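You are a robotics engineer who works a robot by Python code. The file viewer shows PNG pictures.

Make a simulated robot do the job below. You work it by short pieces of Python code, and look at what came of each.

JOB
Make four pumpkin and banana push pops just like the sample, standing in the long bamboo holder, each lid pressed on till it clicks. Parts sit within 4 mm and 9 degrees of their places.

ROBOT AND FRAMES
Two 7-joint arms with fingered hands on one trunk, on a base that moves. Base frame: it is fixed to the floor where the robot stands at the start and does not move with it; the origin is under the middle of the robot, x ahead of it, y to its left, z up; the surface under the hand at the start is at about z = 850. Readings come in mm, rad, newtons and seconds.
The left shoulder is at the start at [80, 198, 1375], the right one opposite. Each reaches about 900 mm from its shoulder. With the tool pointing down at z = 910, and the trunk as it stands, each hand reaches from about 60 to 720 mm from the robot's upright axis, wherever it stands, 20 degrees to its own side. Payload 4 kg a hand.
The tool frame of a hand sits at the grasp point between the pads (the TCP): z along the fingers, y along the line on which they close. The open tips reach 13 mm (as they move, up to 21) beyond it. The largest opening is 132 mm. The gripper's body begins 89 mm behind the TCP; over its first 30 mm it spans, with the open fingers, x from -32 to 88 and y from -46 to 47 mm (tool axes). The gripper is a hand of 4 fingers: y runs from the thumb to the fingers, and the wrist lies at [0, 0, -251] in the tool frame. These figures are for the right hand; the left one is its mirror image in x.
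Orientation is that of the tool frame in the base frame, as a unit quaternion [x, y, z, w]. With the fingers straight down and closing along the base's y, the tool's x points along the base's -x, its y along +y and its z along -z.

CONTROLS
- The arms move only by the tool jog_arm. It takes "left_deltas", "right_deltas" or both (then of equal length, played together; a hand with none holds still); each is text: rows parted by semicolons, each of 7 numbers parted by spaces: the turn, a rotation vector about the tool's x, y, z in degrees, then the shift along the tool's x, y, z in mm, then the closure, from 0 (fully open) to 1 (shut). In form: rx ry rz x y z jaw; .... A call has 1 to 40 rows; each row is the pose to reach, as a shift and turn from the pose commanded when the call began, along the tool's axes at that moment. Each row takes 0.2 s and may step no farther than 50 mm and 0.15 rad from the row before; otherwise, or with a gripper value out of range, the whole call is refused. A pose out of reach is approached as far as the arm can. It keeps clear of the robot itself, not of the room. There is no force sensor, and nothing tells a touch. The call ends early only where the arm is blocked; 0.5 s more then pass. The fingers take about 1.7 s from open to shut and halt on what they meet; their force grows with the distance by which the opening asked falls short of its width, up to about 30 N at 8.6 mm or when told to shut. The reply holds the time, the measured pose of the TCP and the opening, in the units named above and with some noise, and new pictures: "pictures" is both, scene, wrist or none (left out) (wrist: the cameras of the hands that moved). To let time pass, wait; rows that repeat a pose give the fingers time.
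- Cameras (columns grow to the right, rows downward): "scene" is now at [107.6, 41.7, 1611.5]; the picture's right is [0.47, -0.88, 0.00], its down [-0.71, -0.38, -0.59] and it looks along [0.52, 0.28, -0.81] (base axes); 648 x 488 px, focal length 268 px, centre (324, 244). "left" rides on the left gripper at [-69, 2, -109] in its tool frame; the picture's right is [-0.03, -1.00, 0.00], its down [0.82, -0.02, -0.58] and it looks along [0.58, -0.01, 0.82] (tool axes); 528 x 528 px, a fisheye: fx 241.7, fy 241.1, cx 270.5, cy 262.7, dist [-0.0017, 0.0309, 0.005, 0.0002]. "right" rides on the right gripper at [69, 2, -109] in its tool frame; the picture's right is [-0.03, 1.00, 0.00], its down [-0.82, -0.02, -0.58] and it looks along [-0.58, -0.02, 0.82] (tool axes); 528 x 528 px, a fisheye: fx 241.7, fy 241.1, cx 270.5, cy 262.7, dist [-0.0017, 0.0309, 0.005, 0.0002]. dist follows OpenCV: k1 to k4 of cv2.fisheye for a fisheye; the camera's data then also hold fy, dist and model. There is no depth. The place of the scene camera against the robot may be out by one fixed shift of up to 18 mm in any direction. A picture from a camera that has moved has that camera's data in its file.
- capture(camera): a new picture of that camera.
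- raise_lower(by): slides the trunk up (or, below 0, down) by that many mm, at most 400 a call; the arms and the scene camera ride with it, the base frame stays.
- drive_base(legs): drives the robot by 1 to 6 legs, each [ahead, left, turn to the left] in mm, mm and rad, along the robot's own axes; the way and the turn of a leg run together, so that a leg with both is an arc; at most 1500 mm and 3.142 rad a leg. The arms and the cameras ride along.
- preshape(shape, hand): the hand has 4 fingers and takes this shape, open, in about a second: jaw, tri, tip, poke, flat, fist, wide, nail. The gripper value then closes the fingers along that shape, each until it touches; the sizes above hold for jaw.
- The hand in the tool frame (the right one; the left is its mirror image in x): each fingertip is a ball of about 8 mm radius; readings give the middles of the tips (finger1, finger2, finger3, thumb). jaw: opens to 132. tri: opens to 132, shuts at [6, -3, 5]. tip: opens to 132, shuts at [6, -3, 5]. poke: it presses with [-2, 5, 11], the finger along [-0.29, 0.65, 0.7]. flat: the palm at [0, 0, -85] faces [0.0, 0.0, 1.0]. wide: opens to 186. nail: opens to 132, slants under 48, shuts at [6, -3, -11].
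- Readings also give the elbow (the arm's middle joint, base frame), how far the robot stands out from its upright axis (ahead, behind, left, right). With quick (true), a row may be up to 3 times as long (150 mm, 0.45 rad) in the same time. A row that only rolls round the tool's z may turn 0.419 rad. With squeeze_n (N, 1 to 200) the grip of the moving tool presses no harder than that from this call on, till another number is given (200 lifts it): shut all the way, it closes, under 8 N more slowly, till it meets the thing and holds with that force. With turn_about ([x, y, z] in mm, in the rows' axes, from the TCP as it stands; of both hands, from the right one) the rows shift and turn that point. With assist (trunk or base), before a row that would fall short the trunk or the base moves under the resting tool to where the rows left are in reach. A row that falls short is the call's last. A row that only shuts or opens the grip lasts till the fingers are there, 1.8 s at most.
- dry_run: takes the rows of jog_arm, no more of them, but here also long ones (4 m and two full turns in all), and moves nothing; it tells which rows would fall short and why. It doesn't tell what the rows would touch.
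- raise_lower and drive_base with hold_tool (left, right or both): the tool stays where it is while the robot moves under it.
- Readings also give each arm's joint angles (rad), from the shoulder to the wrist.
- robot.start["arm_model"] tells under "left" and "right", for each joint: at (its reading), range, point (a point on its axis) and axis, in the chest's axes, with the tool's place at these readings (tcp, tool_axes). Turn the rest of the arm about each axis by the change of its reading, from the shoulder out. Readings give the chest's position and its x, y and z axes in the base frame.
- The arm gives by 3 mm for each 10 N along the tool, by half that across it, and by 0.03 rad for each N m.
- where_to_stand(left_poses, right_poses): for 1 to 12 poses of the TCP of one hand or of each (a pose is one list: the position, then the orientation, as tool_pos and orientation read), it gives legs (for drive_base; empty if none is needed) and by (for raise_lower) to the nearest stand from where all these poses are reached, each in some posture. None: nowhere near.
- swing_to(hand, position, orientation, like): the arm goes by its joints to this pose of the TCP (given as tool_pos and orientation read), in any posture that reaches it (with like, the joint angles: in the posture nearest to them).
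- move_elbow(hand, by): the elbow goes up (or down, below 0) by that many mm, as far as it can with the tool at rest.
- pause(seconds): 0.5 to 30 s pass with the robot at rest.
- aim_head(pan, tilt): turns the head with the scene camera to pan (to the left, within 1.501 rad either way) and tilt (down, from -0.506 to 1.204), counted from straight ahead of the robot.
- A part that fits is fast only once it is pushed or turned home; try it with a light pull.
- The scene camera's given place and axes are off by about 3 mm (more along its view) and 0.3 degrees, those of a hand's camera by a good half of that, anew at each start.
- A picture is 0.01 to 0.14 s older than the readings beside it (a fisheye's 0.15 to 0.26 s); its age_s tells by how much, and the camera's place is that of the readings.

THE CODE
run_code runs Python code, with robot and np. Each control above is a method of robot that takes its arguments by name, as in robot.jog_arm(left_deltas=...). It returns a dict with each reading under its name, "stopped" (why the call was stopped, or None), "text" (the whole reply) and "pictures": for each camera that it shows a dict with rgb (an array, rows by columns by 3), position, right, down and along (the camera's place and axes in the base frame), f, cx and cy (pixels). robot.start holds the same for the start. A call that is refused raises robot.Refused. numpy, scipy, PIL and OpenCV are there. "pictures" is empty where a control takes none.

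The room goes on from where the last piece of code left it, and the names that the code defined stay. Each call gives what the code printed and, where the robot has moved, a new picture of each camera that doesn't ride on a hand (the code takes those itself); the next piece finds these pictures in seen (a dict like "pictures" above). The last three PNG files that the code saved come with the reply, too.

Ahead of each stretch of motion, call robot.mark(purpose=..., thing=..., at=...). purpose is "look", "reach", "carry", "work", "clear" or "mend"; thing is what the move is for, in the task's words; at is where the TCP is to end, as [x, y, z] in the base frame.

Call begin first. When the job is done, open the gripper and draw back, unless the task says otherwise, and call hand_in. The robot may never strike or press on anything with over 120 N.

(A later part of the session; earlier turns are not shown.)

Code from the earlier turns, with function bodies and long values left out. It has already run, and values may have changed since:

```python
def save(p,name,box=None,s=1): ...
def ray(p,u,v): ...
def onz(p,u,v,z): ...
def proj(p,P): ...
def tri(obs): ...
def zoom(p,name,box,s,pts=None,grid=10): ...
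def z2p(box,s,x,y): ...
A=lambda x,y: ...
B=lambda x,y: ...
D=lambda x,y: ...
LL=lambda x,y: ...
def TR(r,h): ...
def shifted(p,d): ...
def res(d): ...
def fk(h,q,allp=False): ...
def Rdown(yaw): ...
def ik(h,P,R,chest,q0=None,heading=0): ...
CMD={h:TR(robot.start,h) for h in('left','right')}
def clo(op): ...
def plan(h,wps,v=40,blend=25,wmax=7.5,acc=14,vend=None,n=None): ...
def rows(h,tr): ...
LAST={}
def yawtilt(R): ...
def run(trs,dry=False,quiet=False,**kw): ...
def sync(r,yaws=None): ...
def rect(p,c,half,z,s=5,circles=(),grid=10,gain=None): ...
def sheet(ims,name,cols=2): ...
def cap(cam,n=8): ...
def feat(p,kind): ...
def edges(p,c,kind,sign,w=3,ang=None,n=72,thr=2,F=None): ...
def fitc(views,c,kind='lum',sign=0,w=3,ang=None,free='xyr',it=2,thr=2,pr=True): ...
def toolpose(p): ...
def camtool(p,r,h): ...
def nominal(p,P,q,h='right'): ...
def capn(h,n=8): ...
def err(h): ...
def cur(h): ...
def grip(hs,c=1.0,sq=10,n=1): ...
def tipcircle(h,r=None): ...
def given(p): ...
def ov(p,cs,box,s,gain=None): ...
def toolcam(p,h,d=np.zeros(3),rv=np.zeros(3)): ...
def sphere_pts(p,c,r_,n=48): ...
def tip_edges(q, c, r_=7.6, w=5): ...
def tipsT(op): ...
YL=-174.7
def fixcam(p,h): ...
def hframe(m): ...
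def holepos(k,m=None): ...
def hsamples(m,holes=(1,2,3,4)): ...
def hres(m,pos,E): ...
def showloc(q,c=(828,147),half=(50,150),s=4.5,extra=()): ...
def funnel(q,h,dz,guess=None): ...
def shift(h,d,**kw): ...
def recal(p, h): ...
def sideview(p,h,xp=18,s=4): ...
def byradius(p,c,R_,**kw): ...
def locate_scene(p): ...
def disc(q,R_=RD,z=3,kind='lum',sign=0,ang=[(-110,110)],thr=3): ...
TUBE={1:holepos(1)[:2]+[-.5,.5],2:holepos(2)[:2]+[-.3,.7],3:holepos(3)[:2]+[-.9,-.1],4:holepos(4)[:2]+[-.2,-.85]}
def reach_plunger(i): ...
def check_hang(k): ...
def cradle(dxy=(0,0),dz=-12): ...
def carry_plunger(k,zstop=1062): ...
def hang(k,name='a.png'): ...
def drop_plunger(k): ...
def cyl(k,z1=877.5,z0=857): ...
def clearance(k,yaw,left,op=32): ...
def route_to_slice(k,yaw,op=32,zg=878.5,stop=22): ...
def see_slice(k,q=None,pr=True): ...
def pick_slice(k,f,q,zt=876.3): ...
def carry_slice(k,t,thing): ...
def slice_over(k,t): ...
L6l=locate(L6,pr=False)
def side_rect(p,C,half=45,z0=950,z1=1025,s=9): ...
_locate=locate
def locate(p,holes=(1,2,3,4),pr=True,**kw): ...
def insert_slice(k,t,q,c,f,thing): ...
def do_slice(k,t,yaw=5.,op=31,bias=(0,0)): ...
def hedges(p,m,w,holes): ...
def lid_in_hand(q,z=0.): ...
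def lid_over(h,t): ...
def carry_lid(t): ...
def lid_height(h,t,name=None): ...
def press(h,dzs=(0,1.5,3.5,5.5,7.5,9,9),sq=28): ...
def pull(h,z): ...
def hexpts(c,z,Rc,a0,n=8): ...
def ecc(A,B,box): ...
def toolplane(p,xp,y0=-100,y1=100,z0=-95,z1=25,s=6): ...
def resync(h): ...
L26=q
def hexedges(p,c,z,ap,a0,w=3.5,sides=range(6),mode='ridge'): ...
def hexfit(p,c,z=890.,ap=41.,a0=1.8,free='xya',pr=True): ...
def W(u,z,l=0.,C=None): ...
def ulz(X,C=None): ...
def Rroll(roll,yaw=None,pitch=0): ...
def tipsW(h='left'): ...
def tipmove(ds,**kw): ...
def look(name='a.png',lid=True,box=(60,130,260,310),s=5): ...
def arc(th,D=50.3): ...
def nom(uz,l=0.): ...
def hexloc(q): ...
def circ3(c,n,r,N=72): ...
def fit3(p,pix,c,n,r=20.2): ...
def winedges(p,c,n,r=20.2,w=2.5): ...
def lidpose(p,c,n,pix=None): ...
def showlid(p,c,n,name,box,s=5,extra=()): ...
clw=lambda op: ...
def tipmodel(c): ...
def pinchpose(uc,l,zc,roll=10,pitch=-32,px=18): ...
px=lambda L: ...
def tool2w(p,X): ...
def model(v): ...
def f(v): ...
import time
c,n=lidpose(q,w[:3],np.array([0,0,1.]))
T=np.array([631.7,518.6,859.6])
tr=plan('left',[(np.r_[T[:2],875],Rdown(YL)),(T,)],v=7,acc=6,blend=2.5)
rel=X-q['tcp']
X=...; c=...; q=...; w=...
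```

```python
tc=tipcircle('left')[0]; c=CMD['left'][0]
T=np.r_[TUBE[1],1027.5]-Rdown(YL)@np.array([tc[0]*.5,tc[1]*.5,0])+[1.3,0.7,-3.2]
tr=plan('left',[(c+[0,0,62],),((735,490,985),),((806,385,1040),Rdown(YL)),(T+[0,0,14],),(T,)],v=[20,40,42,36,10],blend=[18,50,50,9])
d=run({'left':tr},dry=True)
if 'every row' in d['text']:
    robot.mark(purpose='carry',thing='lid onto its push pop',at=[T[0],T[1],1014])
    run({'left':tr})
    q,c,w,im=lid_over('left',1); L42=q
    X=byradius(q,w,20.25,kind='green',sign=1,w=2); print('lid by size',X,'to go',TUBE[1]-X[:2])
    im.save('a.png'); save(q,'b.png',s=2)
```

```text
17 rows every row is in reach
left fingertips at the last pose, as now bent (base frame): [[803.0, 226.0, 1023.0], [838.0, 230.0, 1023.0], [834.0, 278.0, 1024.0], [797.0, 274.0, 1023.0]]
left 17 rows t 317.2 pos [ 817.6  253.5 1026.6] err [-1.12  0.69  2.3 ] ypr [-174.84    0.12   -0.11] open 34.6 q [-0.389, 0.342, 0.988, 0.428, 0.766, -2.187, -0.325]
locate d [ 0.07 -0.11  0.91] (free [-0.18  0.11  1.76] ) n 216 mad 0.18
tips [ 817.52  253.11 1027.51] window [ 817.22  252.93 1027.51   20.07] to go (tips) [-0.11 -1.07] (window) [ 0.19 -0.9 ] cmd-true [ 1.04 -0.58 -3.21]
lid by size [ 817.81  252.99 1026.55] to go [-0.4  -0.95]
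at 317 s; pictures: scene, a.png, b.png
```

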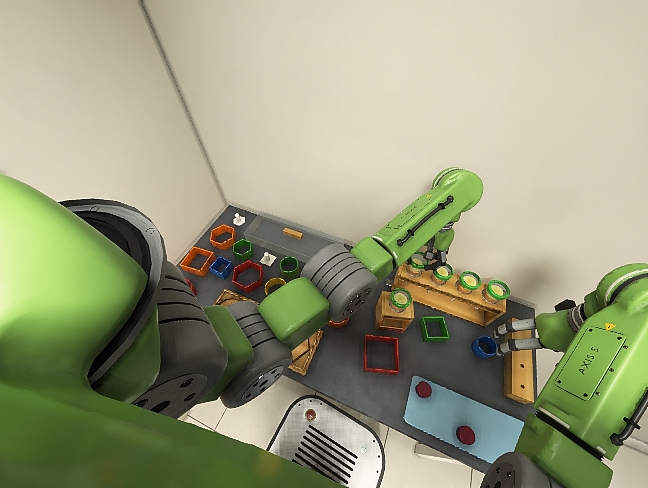

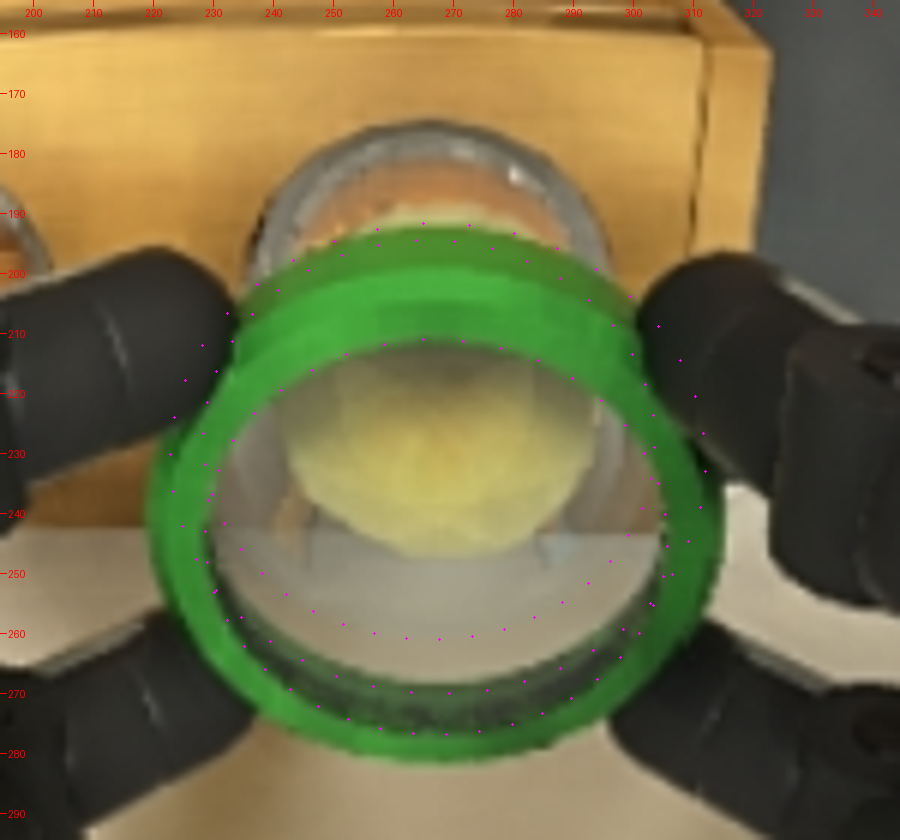

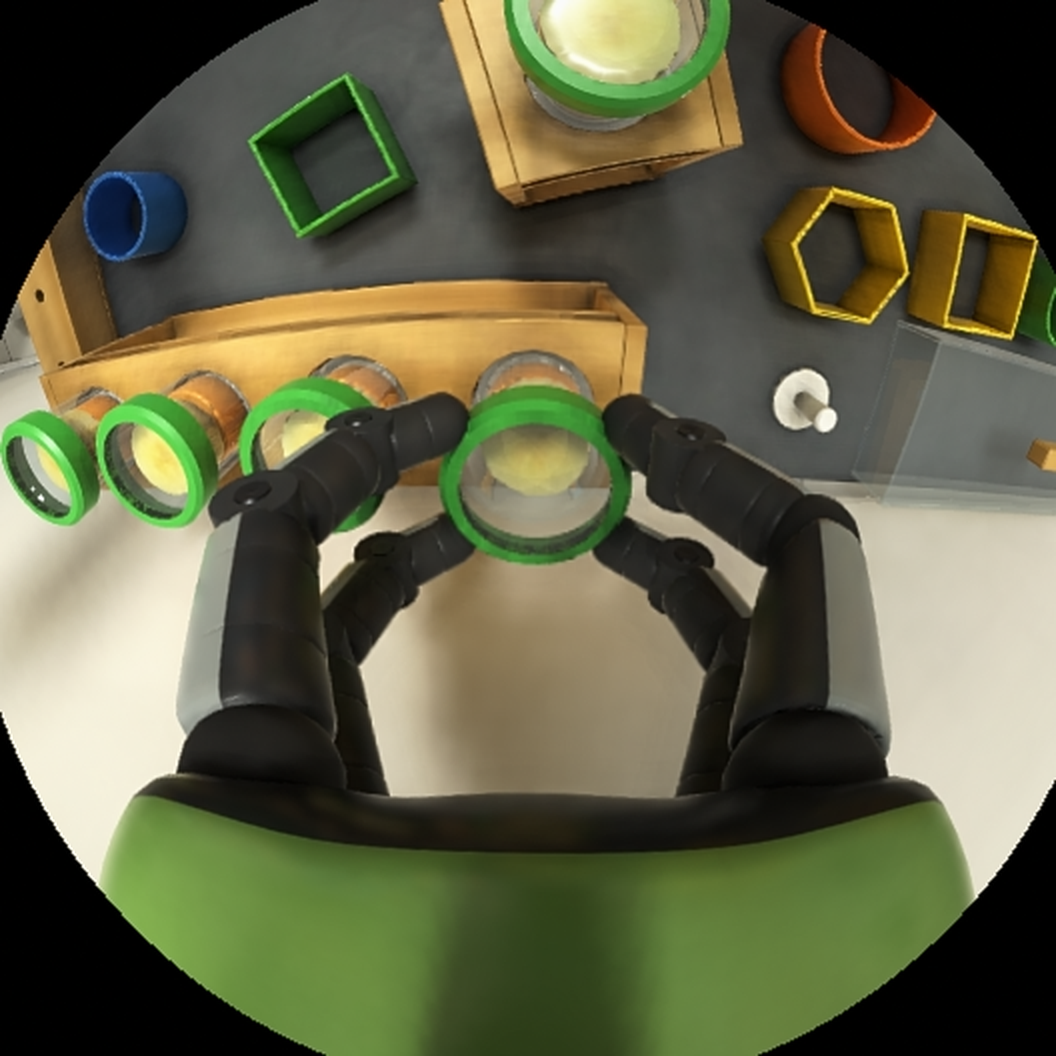

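```python
T=CMD['left'][0]+[-0.15,-0.75,0]; T[2]=1010.2
robot.mark(purpose='carry',thing='lid onto its push pop',at=[T[0],T[1],1014])
run({'left':plan('left',[(np.r_[T[:2],1021],),(T,)],v=4,blend=2,acc=4)})
q,im=lid_height('left',1); L43=q; im.save('a.png')
w=fitc([q],(*TUBE[1],1013.5,20.3),'green',1,w=2.5); print(lidpose(q,w[:3],np.array([0,0,1.])))
```

```text
left 5 rows t 318.7 pos [ 817.4  251.5 1015.3] err [-1.17 -0.56  5.1 ] ypr [-174.84    0.12   -0.11] open 34.6 q [-0.391, 0.344, 0.953, 0.436, 0.744, -2.149, -0.347]
free d [0.08 0.97 0.96] tcp [ 817.48  252.47 1016.26] window [ 816.96  252.32 1016.26   20.07] lid top by size [ 817.56  252.38 1015.28] rel tcp [ 0.08 -0.09 -0.98] tips [[-18.3, 25.0, 4.7], [18.1, 24.4, 4.0], [17.6, -24.7, 4.2], [-19.0, -23.5, 4.8]]
fit [ 818.64  252.46 1013.5    20.58] n 72 mad 0.05
lid top centre ulz [547.8 -62.5 166. ] normal (u,l,z) [-0.    0.01  1.  ] tilt 0.4 n 72 mad 0.02
(array([ 817.11,  252.35, 1016.02]), array([0., 0., 1.]))
at 319 s; pictures: scene, a.png
```

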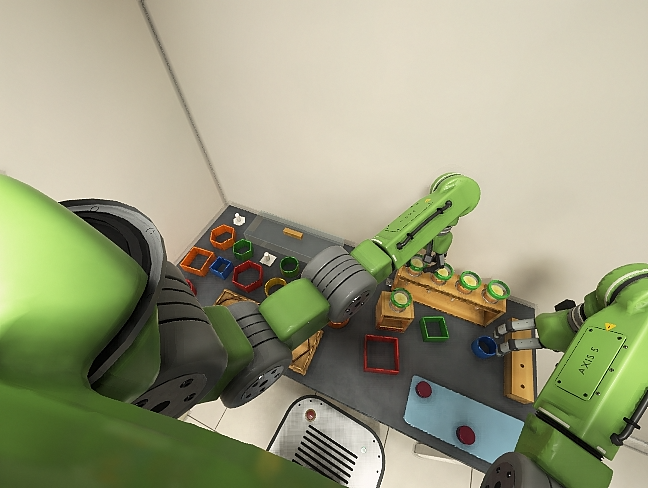

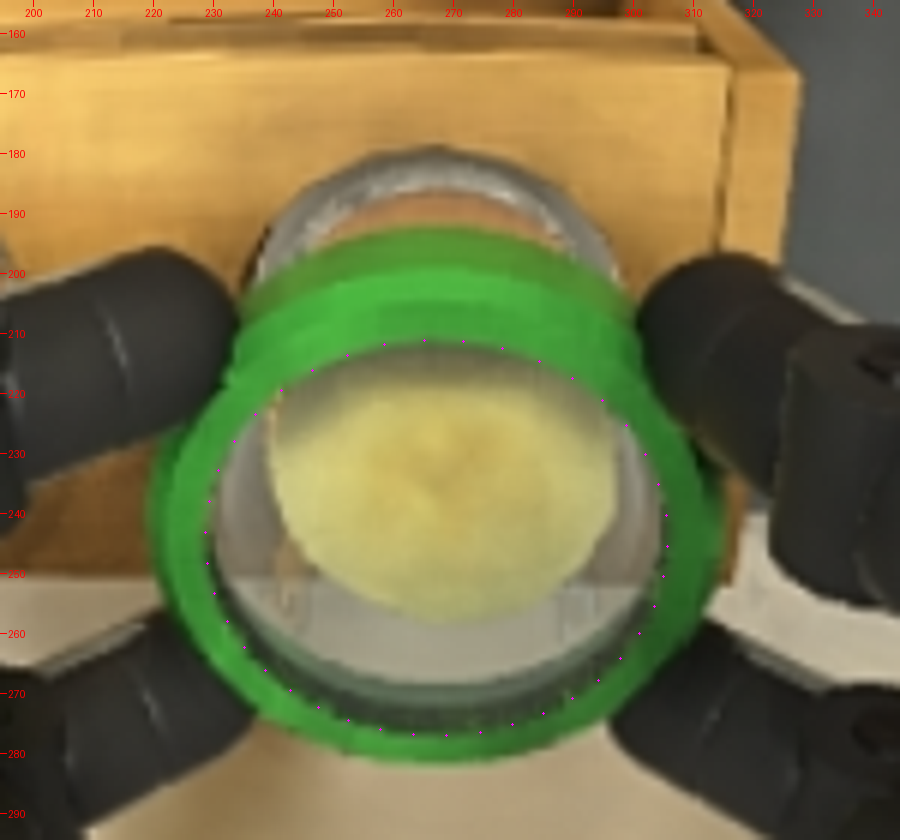

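```python
P,R=CMD['left']
robot.mark(purpose='work',thing='press the lid on till it clicks',at=[P[0],P[1],1012])
run({'left':[(P-[0,0,dz],R,clw(15)) for dz in (0,1.5,3.5,5.5,7.5,9,9)]},squeeze_n=28)
q,im=lid_height('left',1); L44=q; im.save('a.png')
w=fitc([q],(*TUBE[1],1013.5,20.3),'green',1,w=2.5); print(lidpose(q,w[:3],np.array([0,0,1.])))
print(fitc([q],(*TUBE[3],1013.5,20.3),'green',1,w=2.5))
```

```text
left 7 rows t 320.6 pos [ 817.3  252.2 1012.1] err [-1.27  0.14 10.9 ] ypr [-174.96    0.34    0.13] open 34.8 q [-0.389, 0.347, 0.941, 0.44, 0.735, -2.133, -0.358]
free d [-0.7  -0.19  1.22] tcp [ 816.6   252.01 1013.32] window [ 817.65  252.12 1013.32   20.39] lid top by size [ 817.17  252.07 1014.08] rel tcp [0.57 0.07 0.76] tips [[-17.6, 24.5, 3.5], [18.2, 23.8, 4.6], [18.4, -23.3, 3.1], [-19.1, -22.9, 3.3]]
fit [ 817.54  252.11 1013.5    20.37] n 72 mad 0.03
lid top centre ulz [547.8 -63.  164.9] normal (u,l,z) [0.   0.01 1.  ] tilt 0.3 n 72 mad 0.01
(array([ 816.7 ,  252.03, 1014.86]), array([0.01, 0.  , 1.  ]))
fit [ 830.18  112.22 1013.5    20.19] n 72 mad 0.10
[ 830.18  112.22 1013.5    20.19]
at 321 s; pictures: scene, a.png
```

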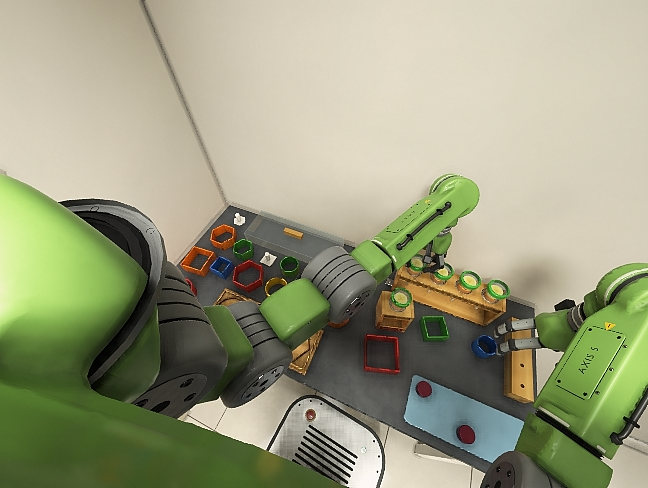

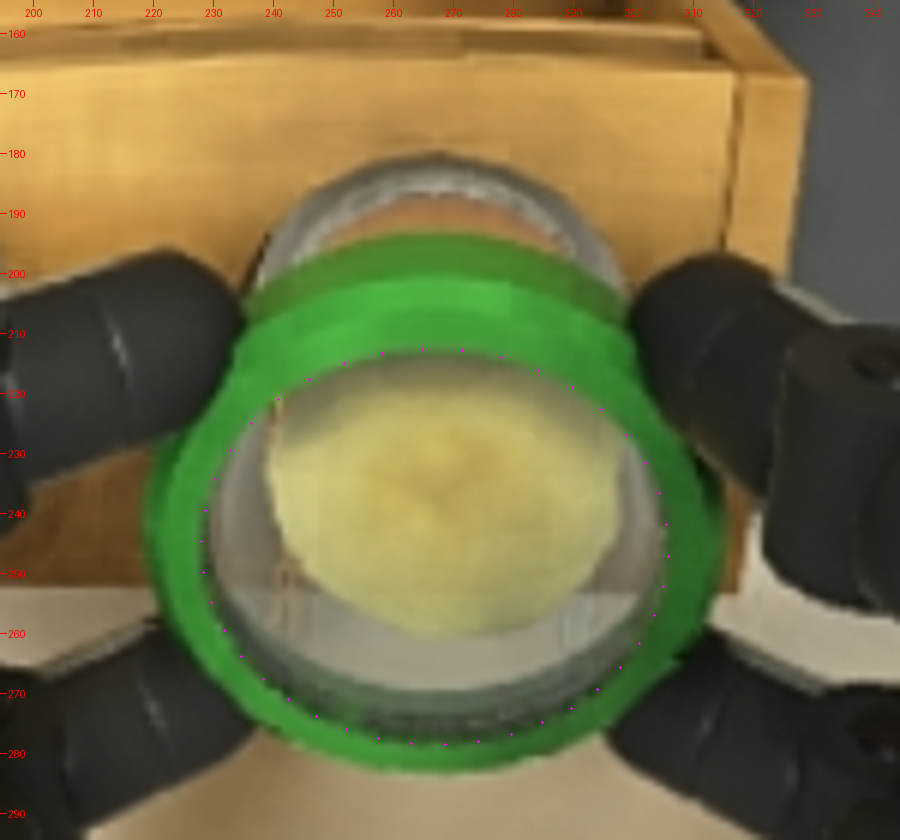

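```python
pull('left',1016.5)
q,im=lid_height('left',1); L45=q
sheet([ov(L44,[],(205,165,335,290),6),ov(L45,[],(205,165,335,290),6)],'a.png')
```

```text
left 5 rows t 322.1 pos [ 818.2  252.  1019.1] err [-0.37 -0.06  2.6 ] ypr [-174.84    0.12   -0.11] open 34.8 q [-0.389, 0.337, 0.976, 0.431, 0.752, -2.164, -0.339]
free d [-1.52  0.81  2.45] tcp [ 816.68  252.81 1021.55] window [ 816.7   252.54 1021.54   20.23] lid top by size [ 816.77  252.54 1021.42] rel tcp [ 0.09 -0.27 -0.12] tips [[-17.6, 24.5, 3.5], [18.2, 23.8, 4.6], [18.4, -23.3, 3.1], [-19.1, -22.9, 3.3]]
at 322 s; pictures: scene, a.png
```

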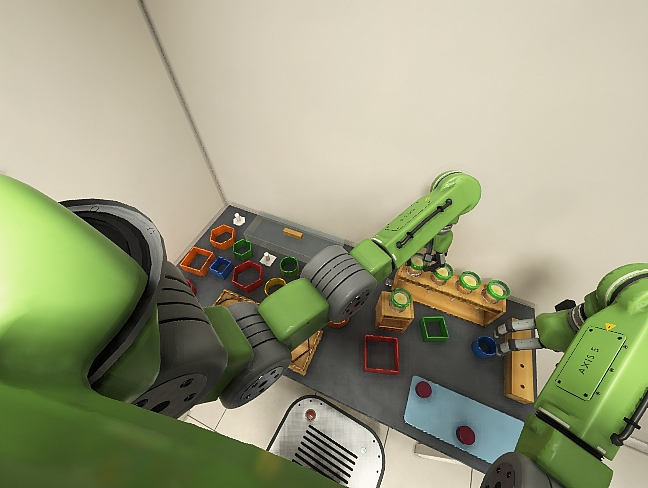

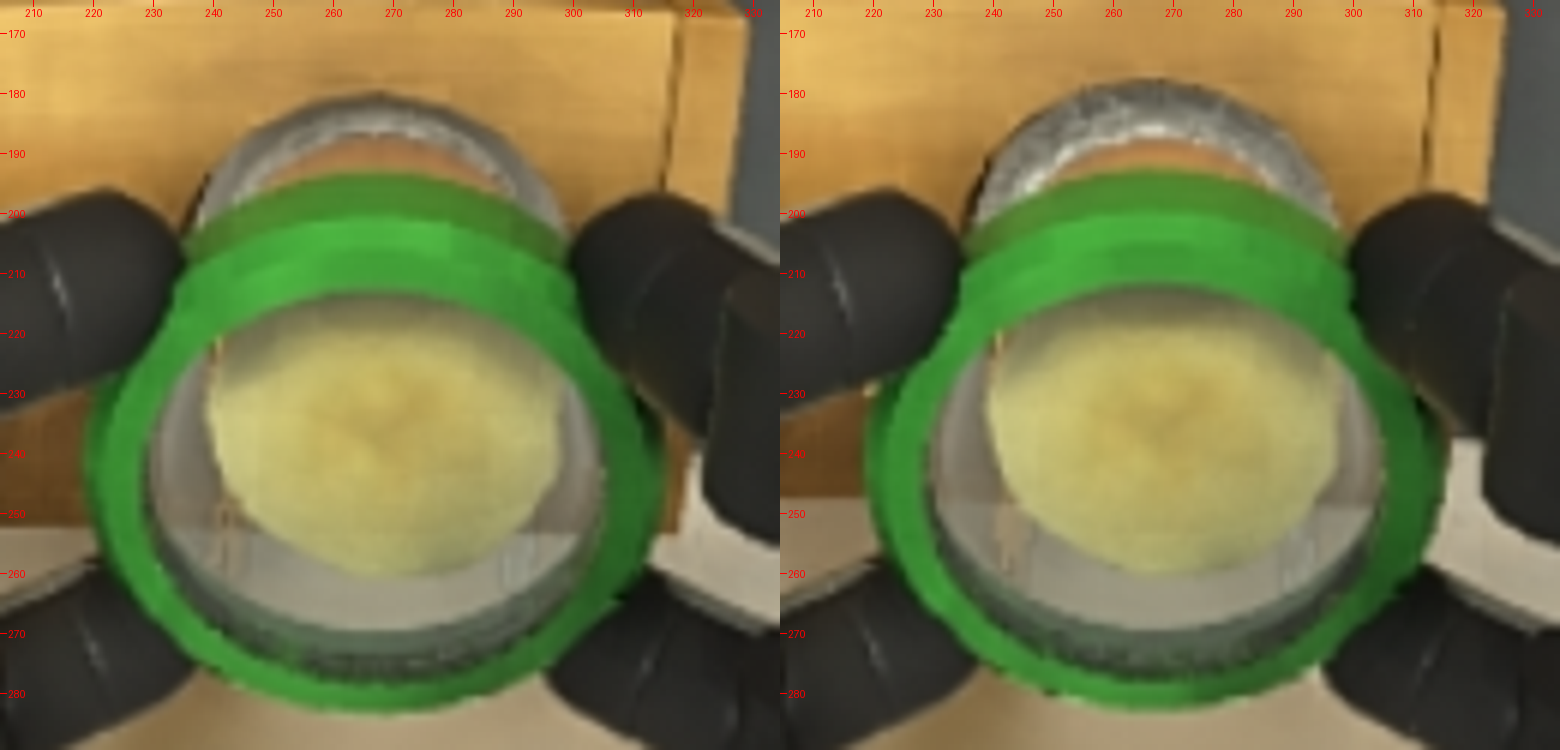

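```python
P,R=CMD['left']
robot.mark(purpose='carry',thing='push pop back into its hole',at=[P[0],P[1],1014])
run({'left':plan('left',[(np.r_[P[:2],1009.3],)],v=4,acc=4)})
P=CMD['left'][0]; E=np.array([745,440,1075])
robot.mark(purpose='clear',thing='finished push pops',at=list(E))
run({'left':[(P,R,clw(47))]})
q=locate(capn('left')); L46=q; print(fitc([q],(*TUBE[1],1013.5,20.3),'green',1,w=2.5))
ov(q,[],(195,155,345,295),6).save('a.png')
tr=plan('left',[(P+[0,0,40],),(E,Rdown(-215),clw(120))],v=[16,36],blend=14)
d=run({'left':tr},dry=True)
```

```text
left 3 rows t 323.2 pos [ 818.1  252.6 1013.4] err [-0.47  0.54  4.1 ] ypr [-174.84    0.01   -0.11] open 34.8 q [-0.389, 0.34, 0.956, 0.435, 0.742, -2.145, -0.351]
left 1 rows t 324.4 pos [ 818.1  252.4 1013. ] err [-0.47  0.34  3.7 ] ypr [-174.84    0.01   -0.11] open 49.6 q [-0.391, 0.342, 0.953, 0.433, 0.74, -2.143, -0.351]
locate d [-0.87 -0.31  0.35] (free [-1.29  0.03  1.53] ) n 212 mad 0.24
fit [ 817.57  251.89 1013.5    20.18] n 72 mad 0.01
[ 817.57  251.89 1013.5    20.18]
11 rows every row is in reach
left fingertips at the last pose, as now bent (base frame): [[712.0, 424.0, 1073.0], [741.0, 403.0, 1073.0], [778.0, 456.0, 1074.0], [748.0, 477.0, 1074.0]]
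at 324 s; pictures: scene, a.png
```

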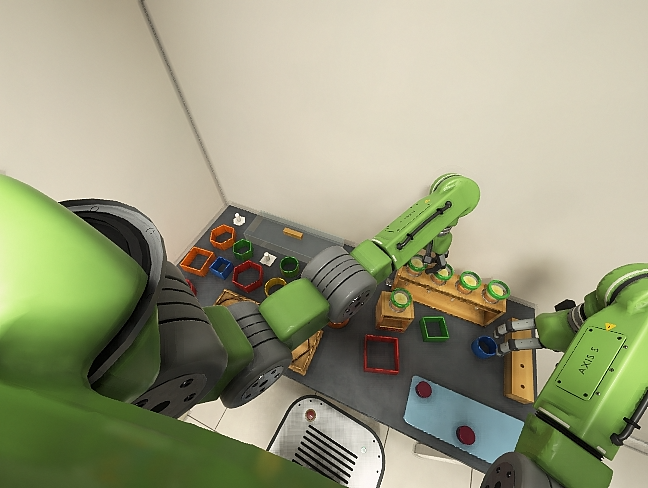

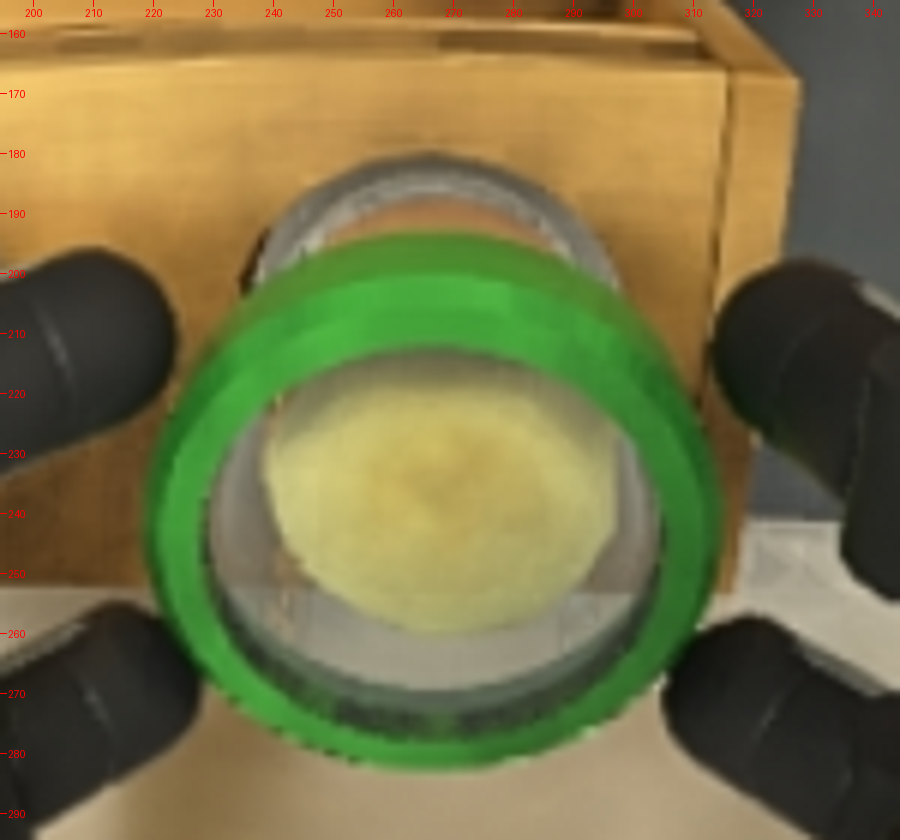

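```python
run({'left':tr})
L47=capn('left',12); R27=capn('right',12); S4=cap('scene',12)
save(L47,'a.png',s=2); save(R27,'b.png',box=(200,200,520,400),s=4.5); save(S4,'c.png',box=(170,190,560,480),s=4)
```

```text
left 11 rows t 327.1 pos [ 745.1  440.4 1078.7] err [0.1 0.4 3.7] ypr [144.94   0.11  -0.03] open 111.2 q [-0.031, -0.258, 1.501, 0.747, 1.086, -2.623, -1.07]
at 327 s; pictures: scene, a.png, b.png, c.png
```

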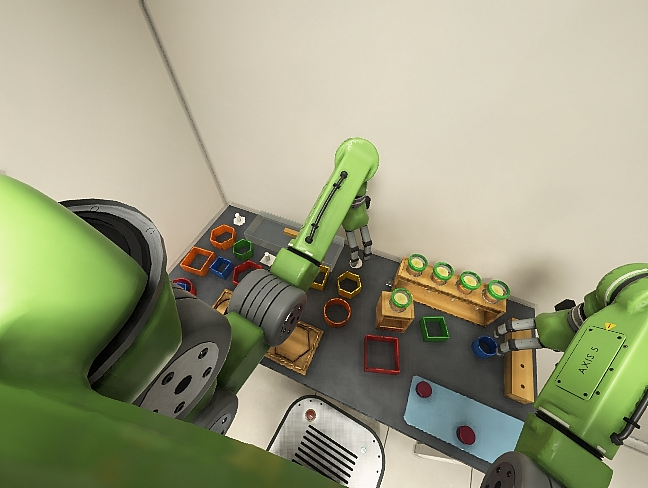

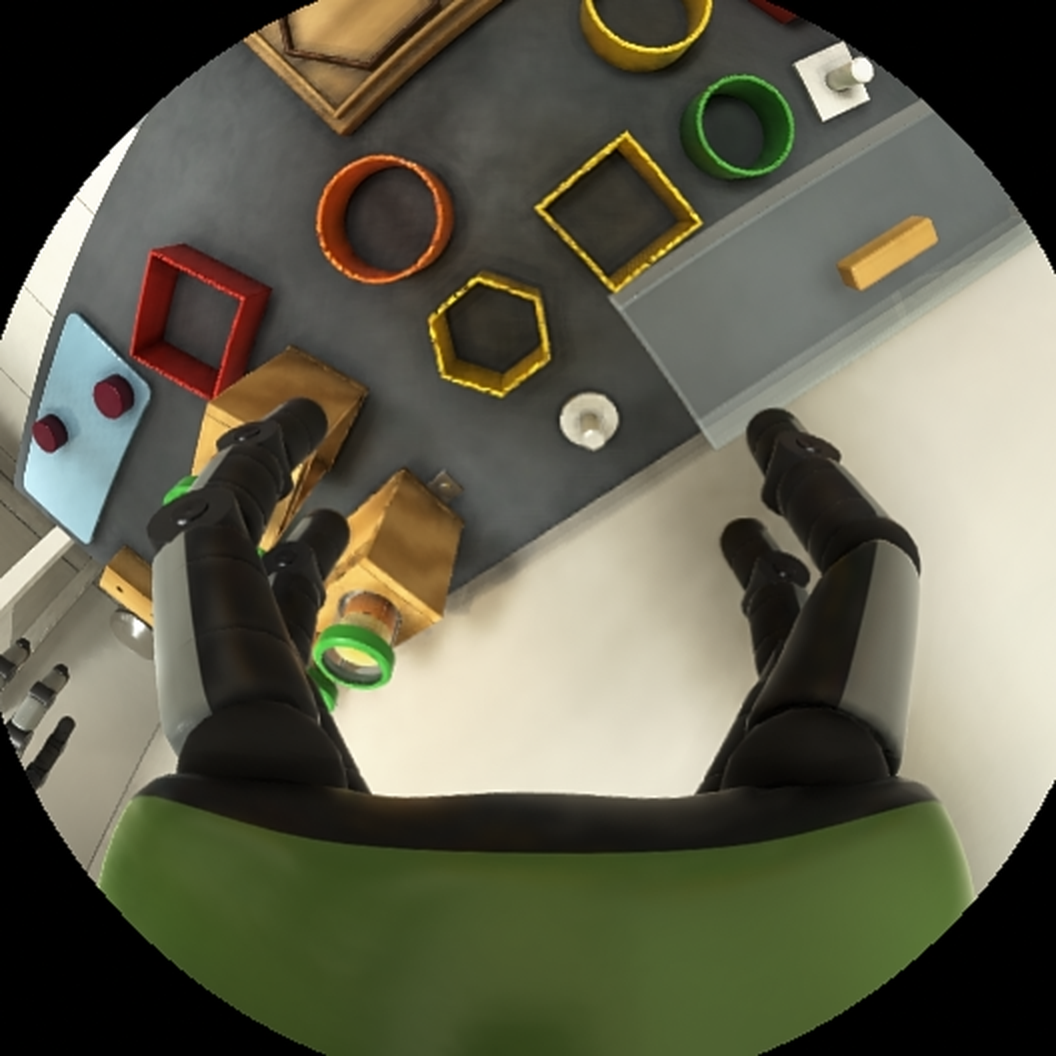

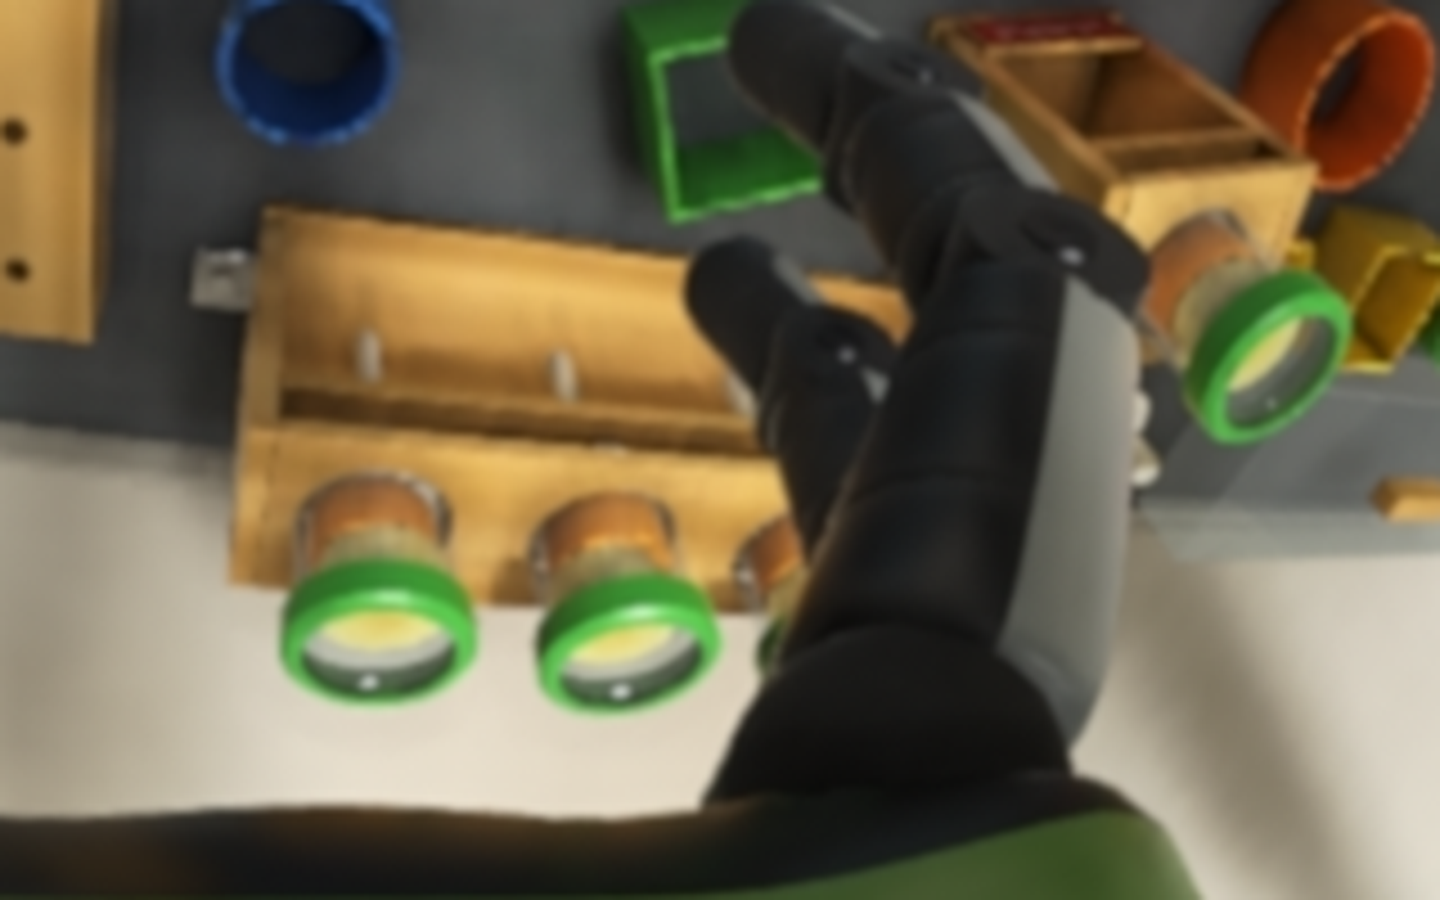

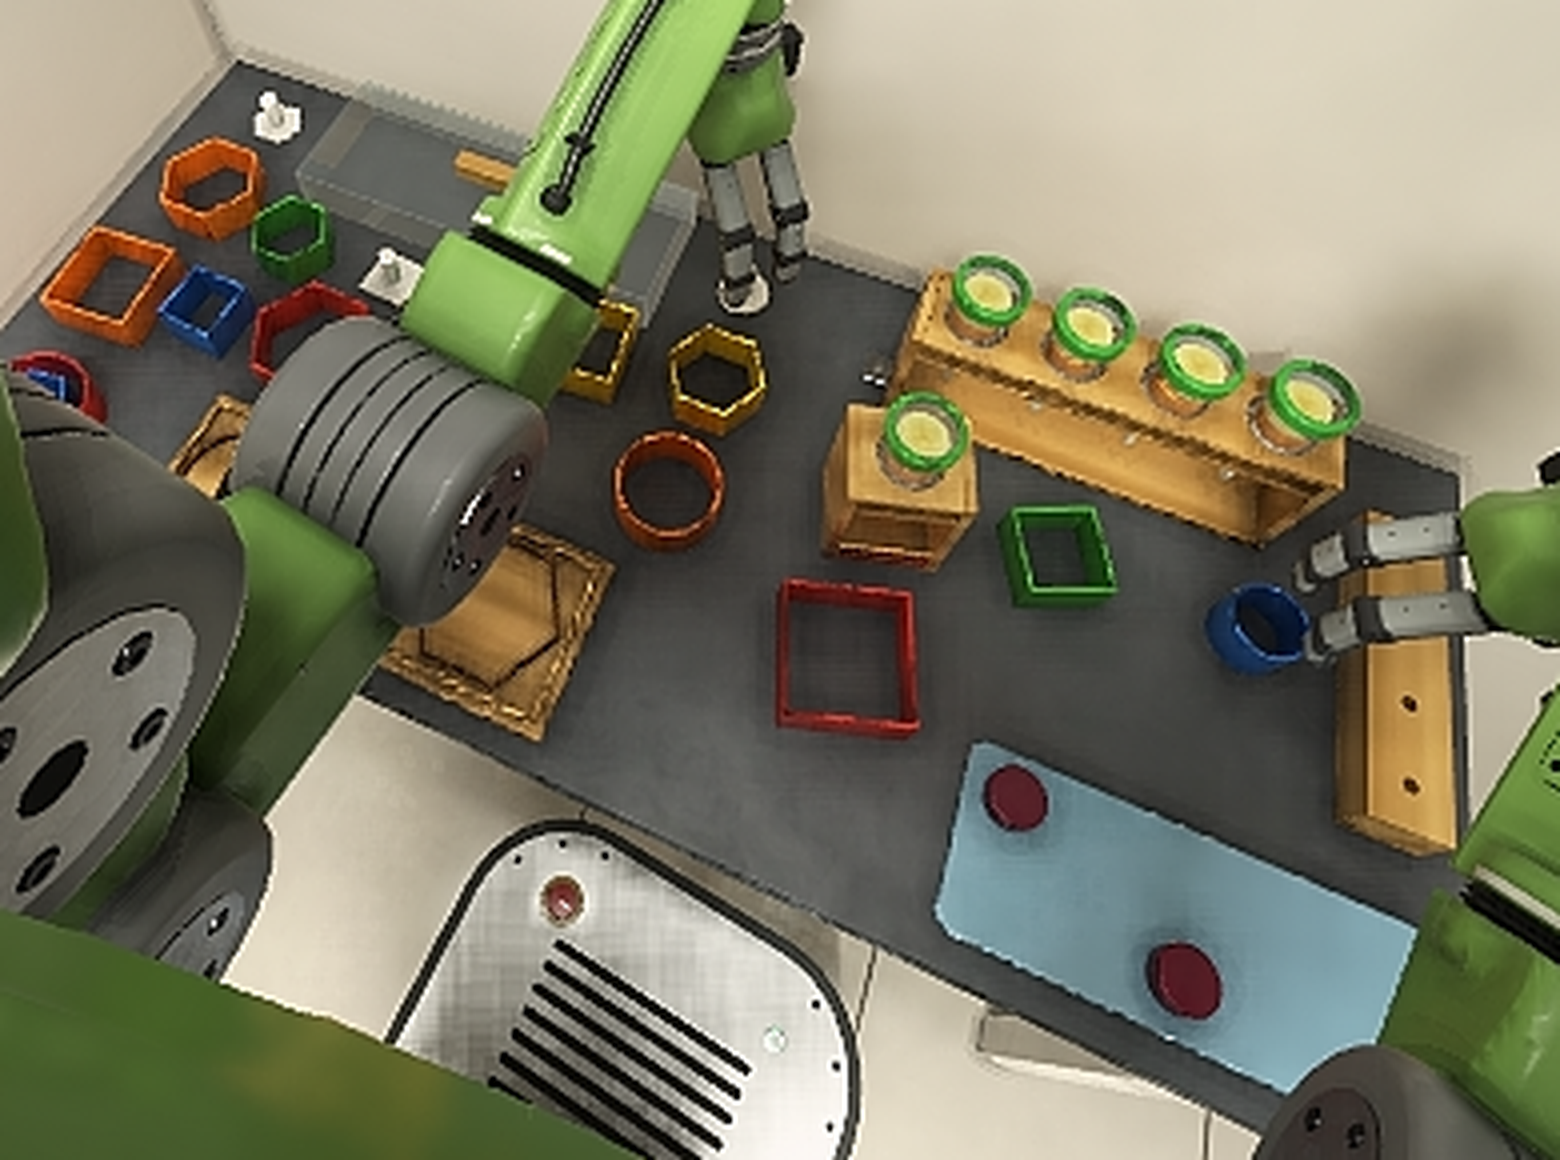

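```python
pr=_locate(R27,holes=(3,4),pr=False); print(pr['d'])
ims=[side_rect(pr,np.array(C,float),half=34,z0=955,z1=1030,s=6) for C in (TUBE[4],TUBE[3],(693.8,257.5))]
ims+=[side_rect(L46,np.array(C,float),half=34,z0=955,z1=1030,s=6) for C in (TUBE[3],)]+[side_rect(L47,np.array(TUBE[1],float),half=34,z0=955,z1=1030,s=6)]+[side_rect(L26,np.array((693.8,257.5)),half=34,z0=955,z1=1030,s=6)]
sheet(ims,'a.png',cols=3)
for k,C in list(TUBE.items())+[('sample',(693.8,257.5))]:
    print(k,fitc([S4],(*C,1013.8,20.2),'green',1,w=4,pr=False)-[*C,0,0])
for p,k in ((L46,1),(L26,2),(L46,3),(L26,4)):
    c,n=lidpose(p,np.r_[TUBE[k],1014],np.array([0,0,1.])); print('tube',k,c,c[:2]-TUBE[k])
c,n=lidpose(L6l,np.array([693.8,257.5,1014]),np.array([0,0,1.])); print('sample',c)
```

```text
[ 1.53  1.36 -2.16]
1 [  -0.88    0.59 1013.8    19.02]
2 [  -0.91    0.62 1013.8    18.73]
3 [  -1.22    1.05 1013.8    18.98]
4 [  -1.67    1.55 1013.8    18.94]
sample [  -0.58    0.81 1013.8    19.32]
lid top centre ulz [548.3 -62.5 163.8] normal (u,l,z) [-0.  0.  1.] tilt 0.3 n 72 mad 0.03
tube 1 [ 817.35  251.89 1013.85] [-0.06 -0.14]
lid top centre ulz [610.6 -94.  164.1] normal (u,l,z) [-0.    0.01  1.  ] tilt 0.5 n 72 mad 0.03
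tube 2 [ 823.67  182.39 1014.12] [-0.53 -0.15]
lid top centre ulz [ 673.  -125.4  163.1] normal (u,l,z) [0.01 0.01 1.  ] tilt 0.7 n 72 mad 0.03
tube 3 [ 830.1   112.77 1013.06] [-0.09  0.71]
lid top centre ulz [ 735.6 -156.8  163.5] normal (u,l,z) [0.01 0.   1.  ] tilt 0.9 n 72 mad 0.05
tube 4 [ 836.63   43.1  1013.47] [-0.86  1.49]
lid top centre ulz [ 477.2 -163.5  165.1] normal (u,l,z) [-0.01  0.01  1.  ] tilt 0.8 n 72 mad 0.02
sample [ 694.04  258.73 1015.1 ]
at 327 s; pictures: a.png
```

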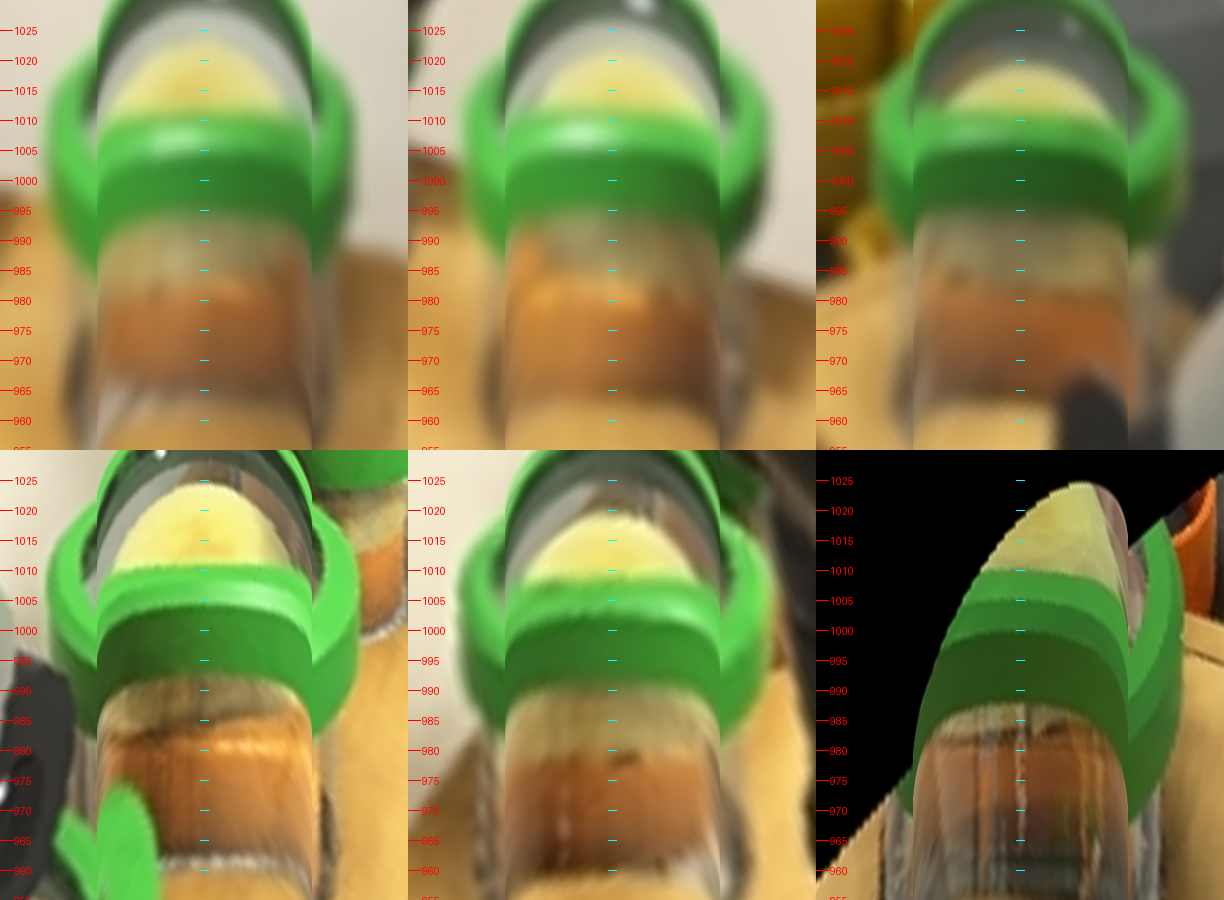

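Request:
hand_in()

```text
Handed in.
```

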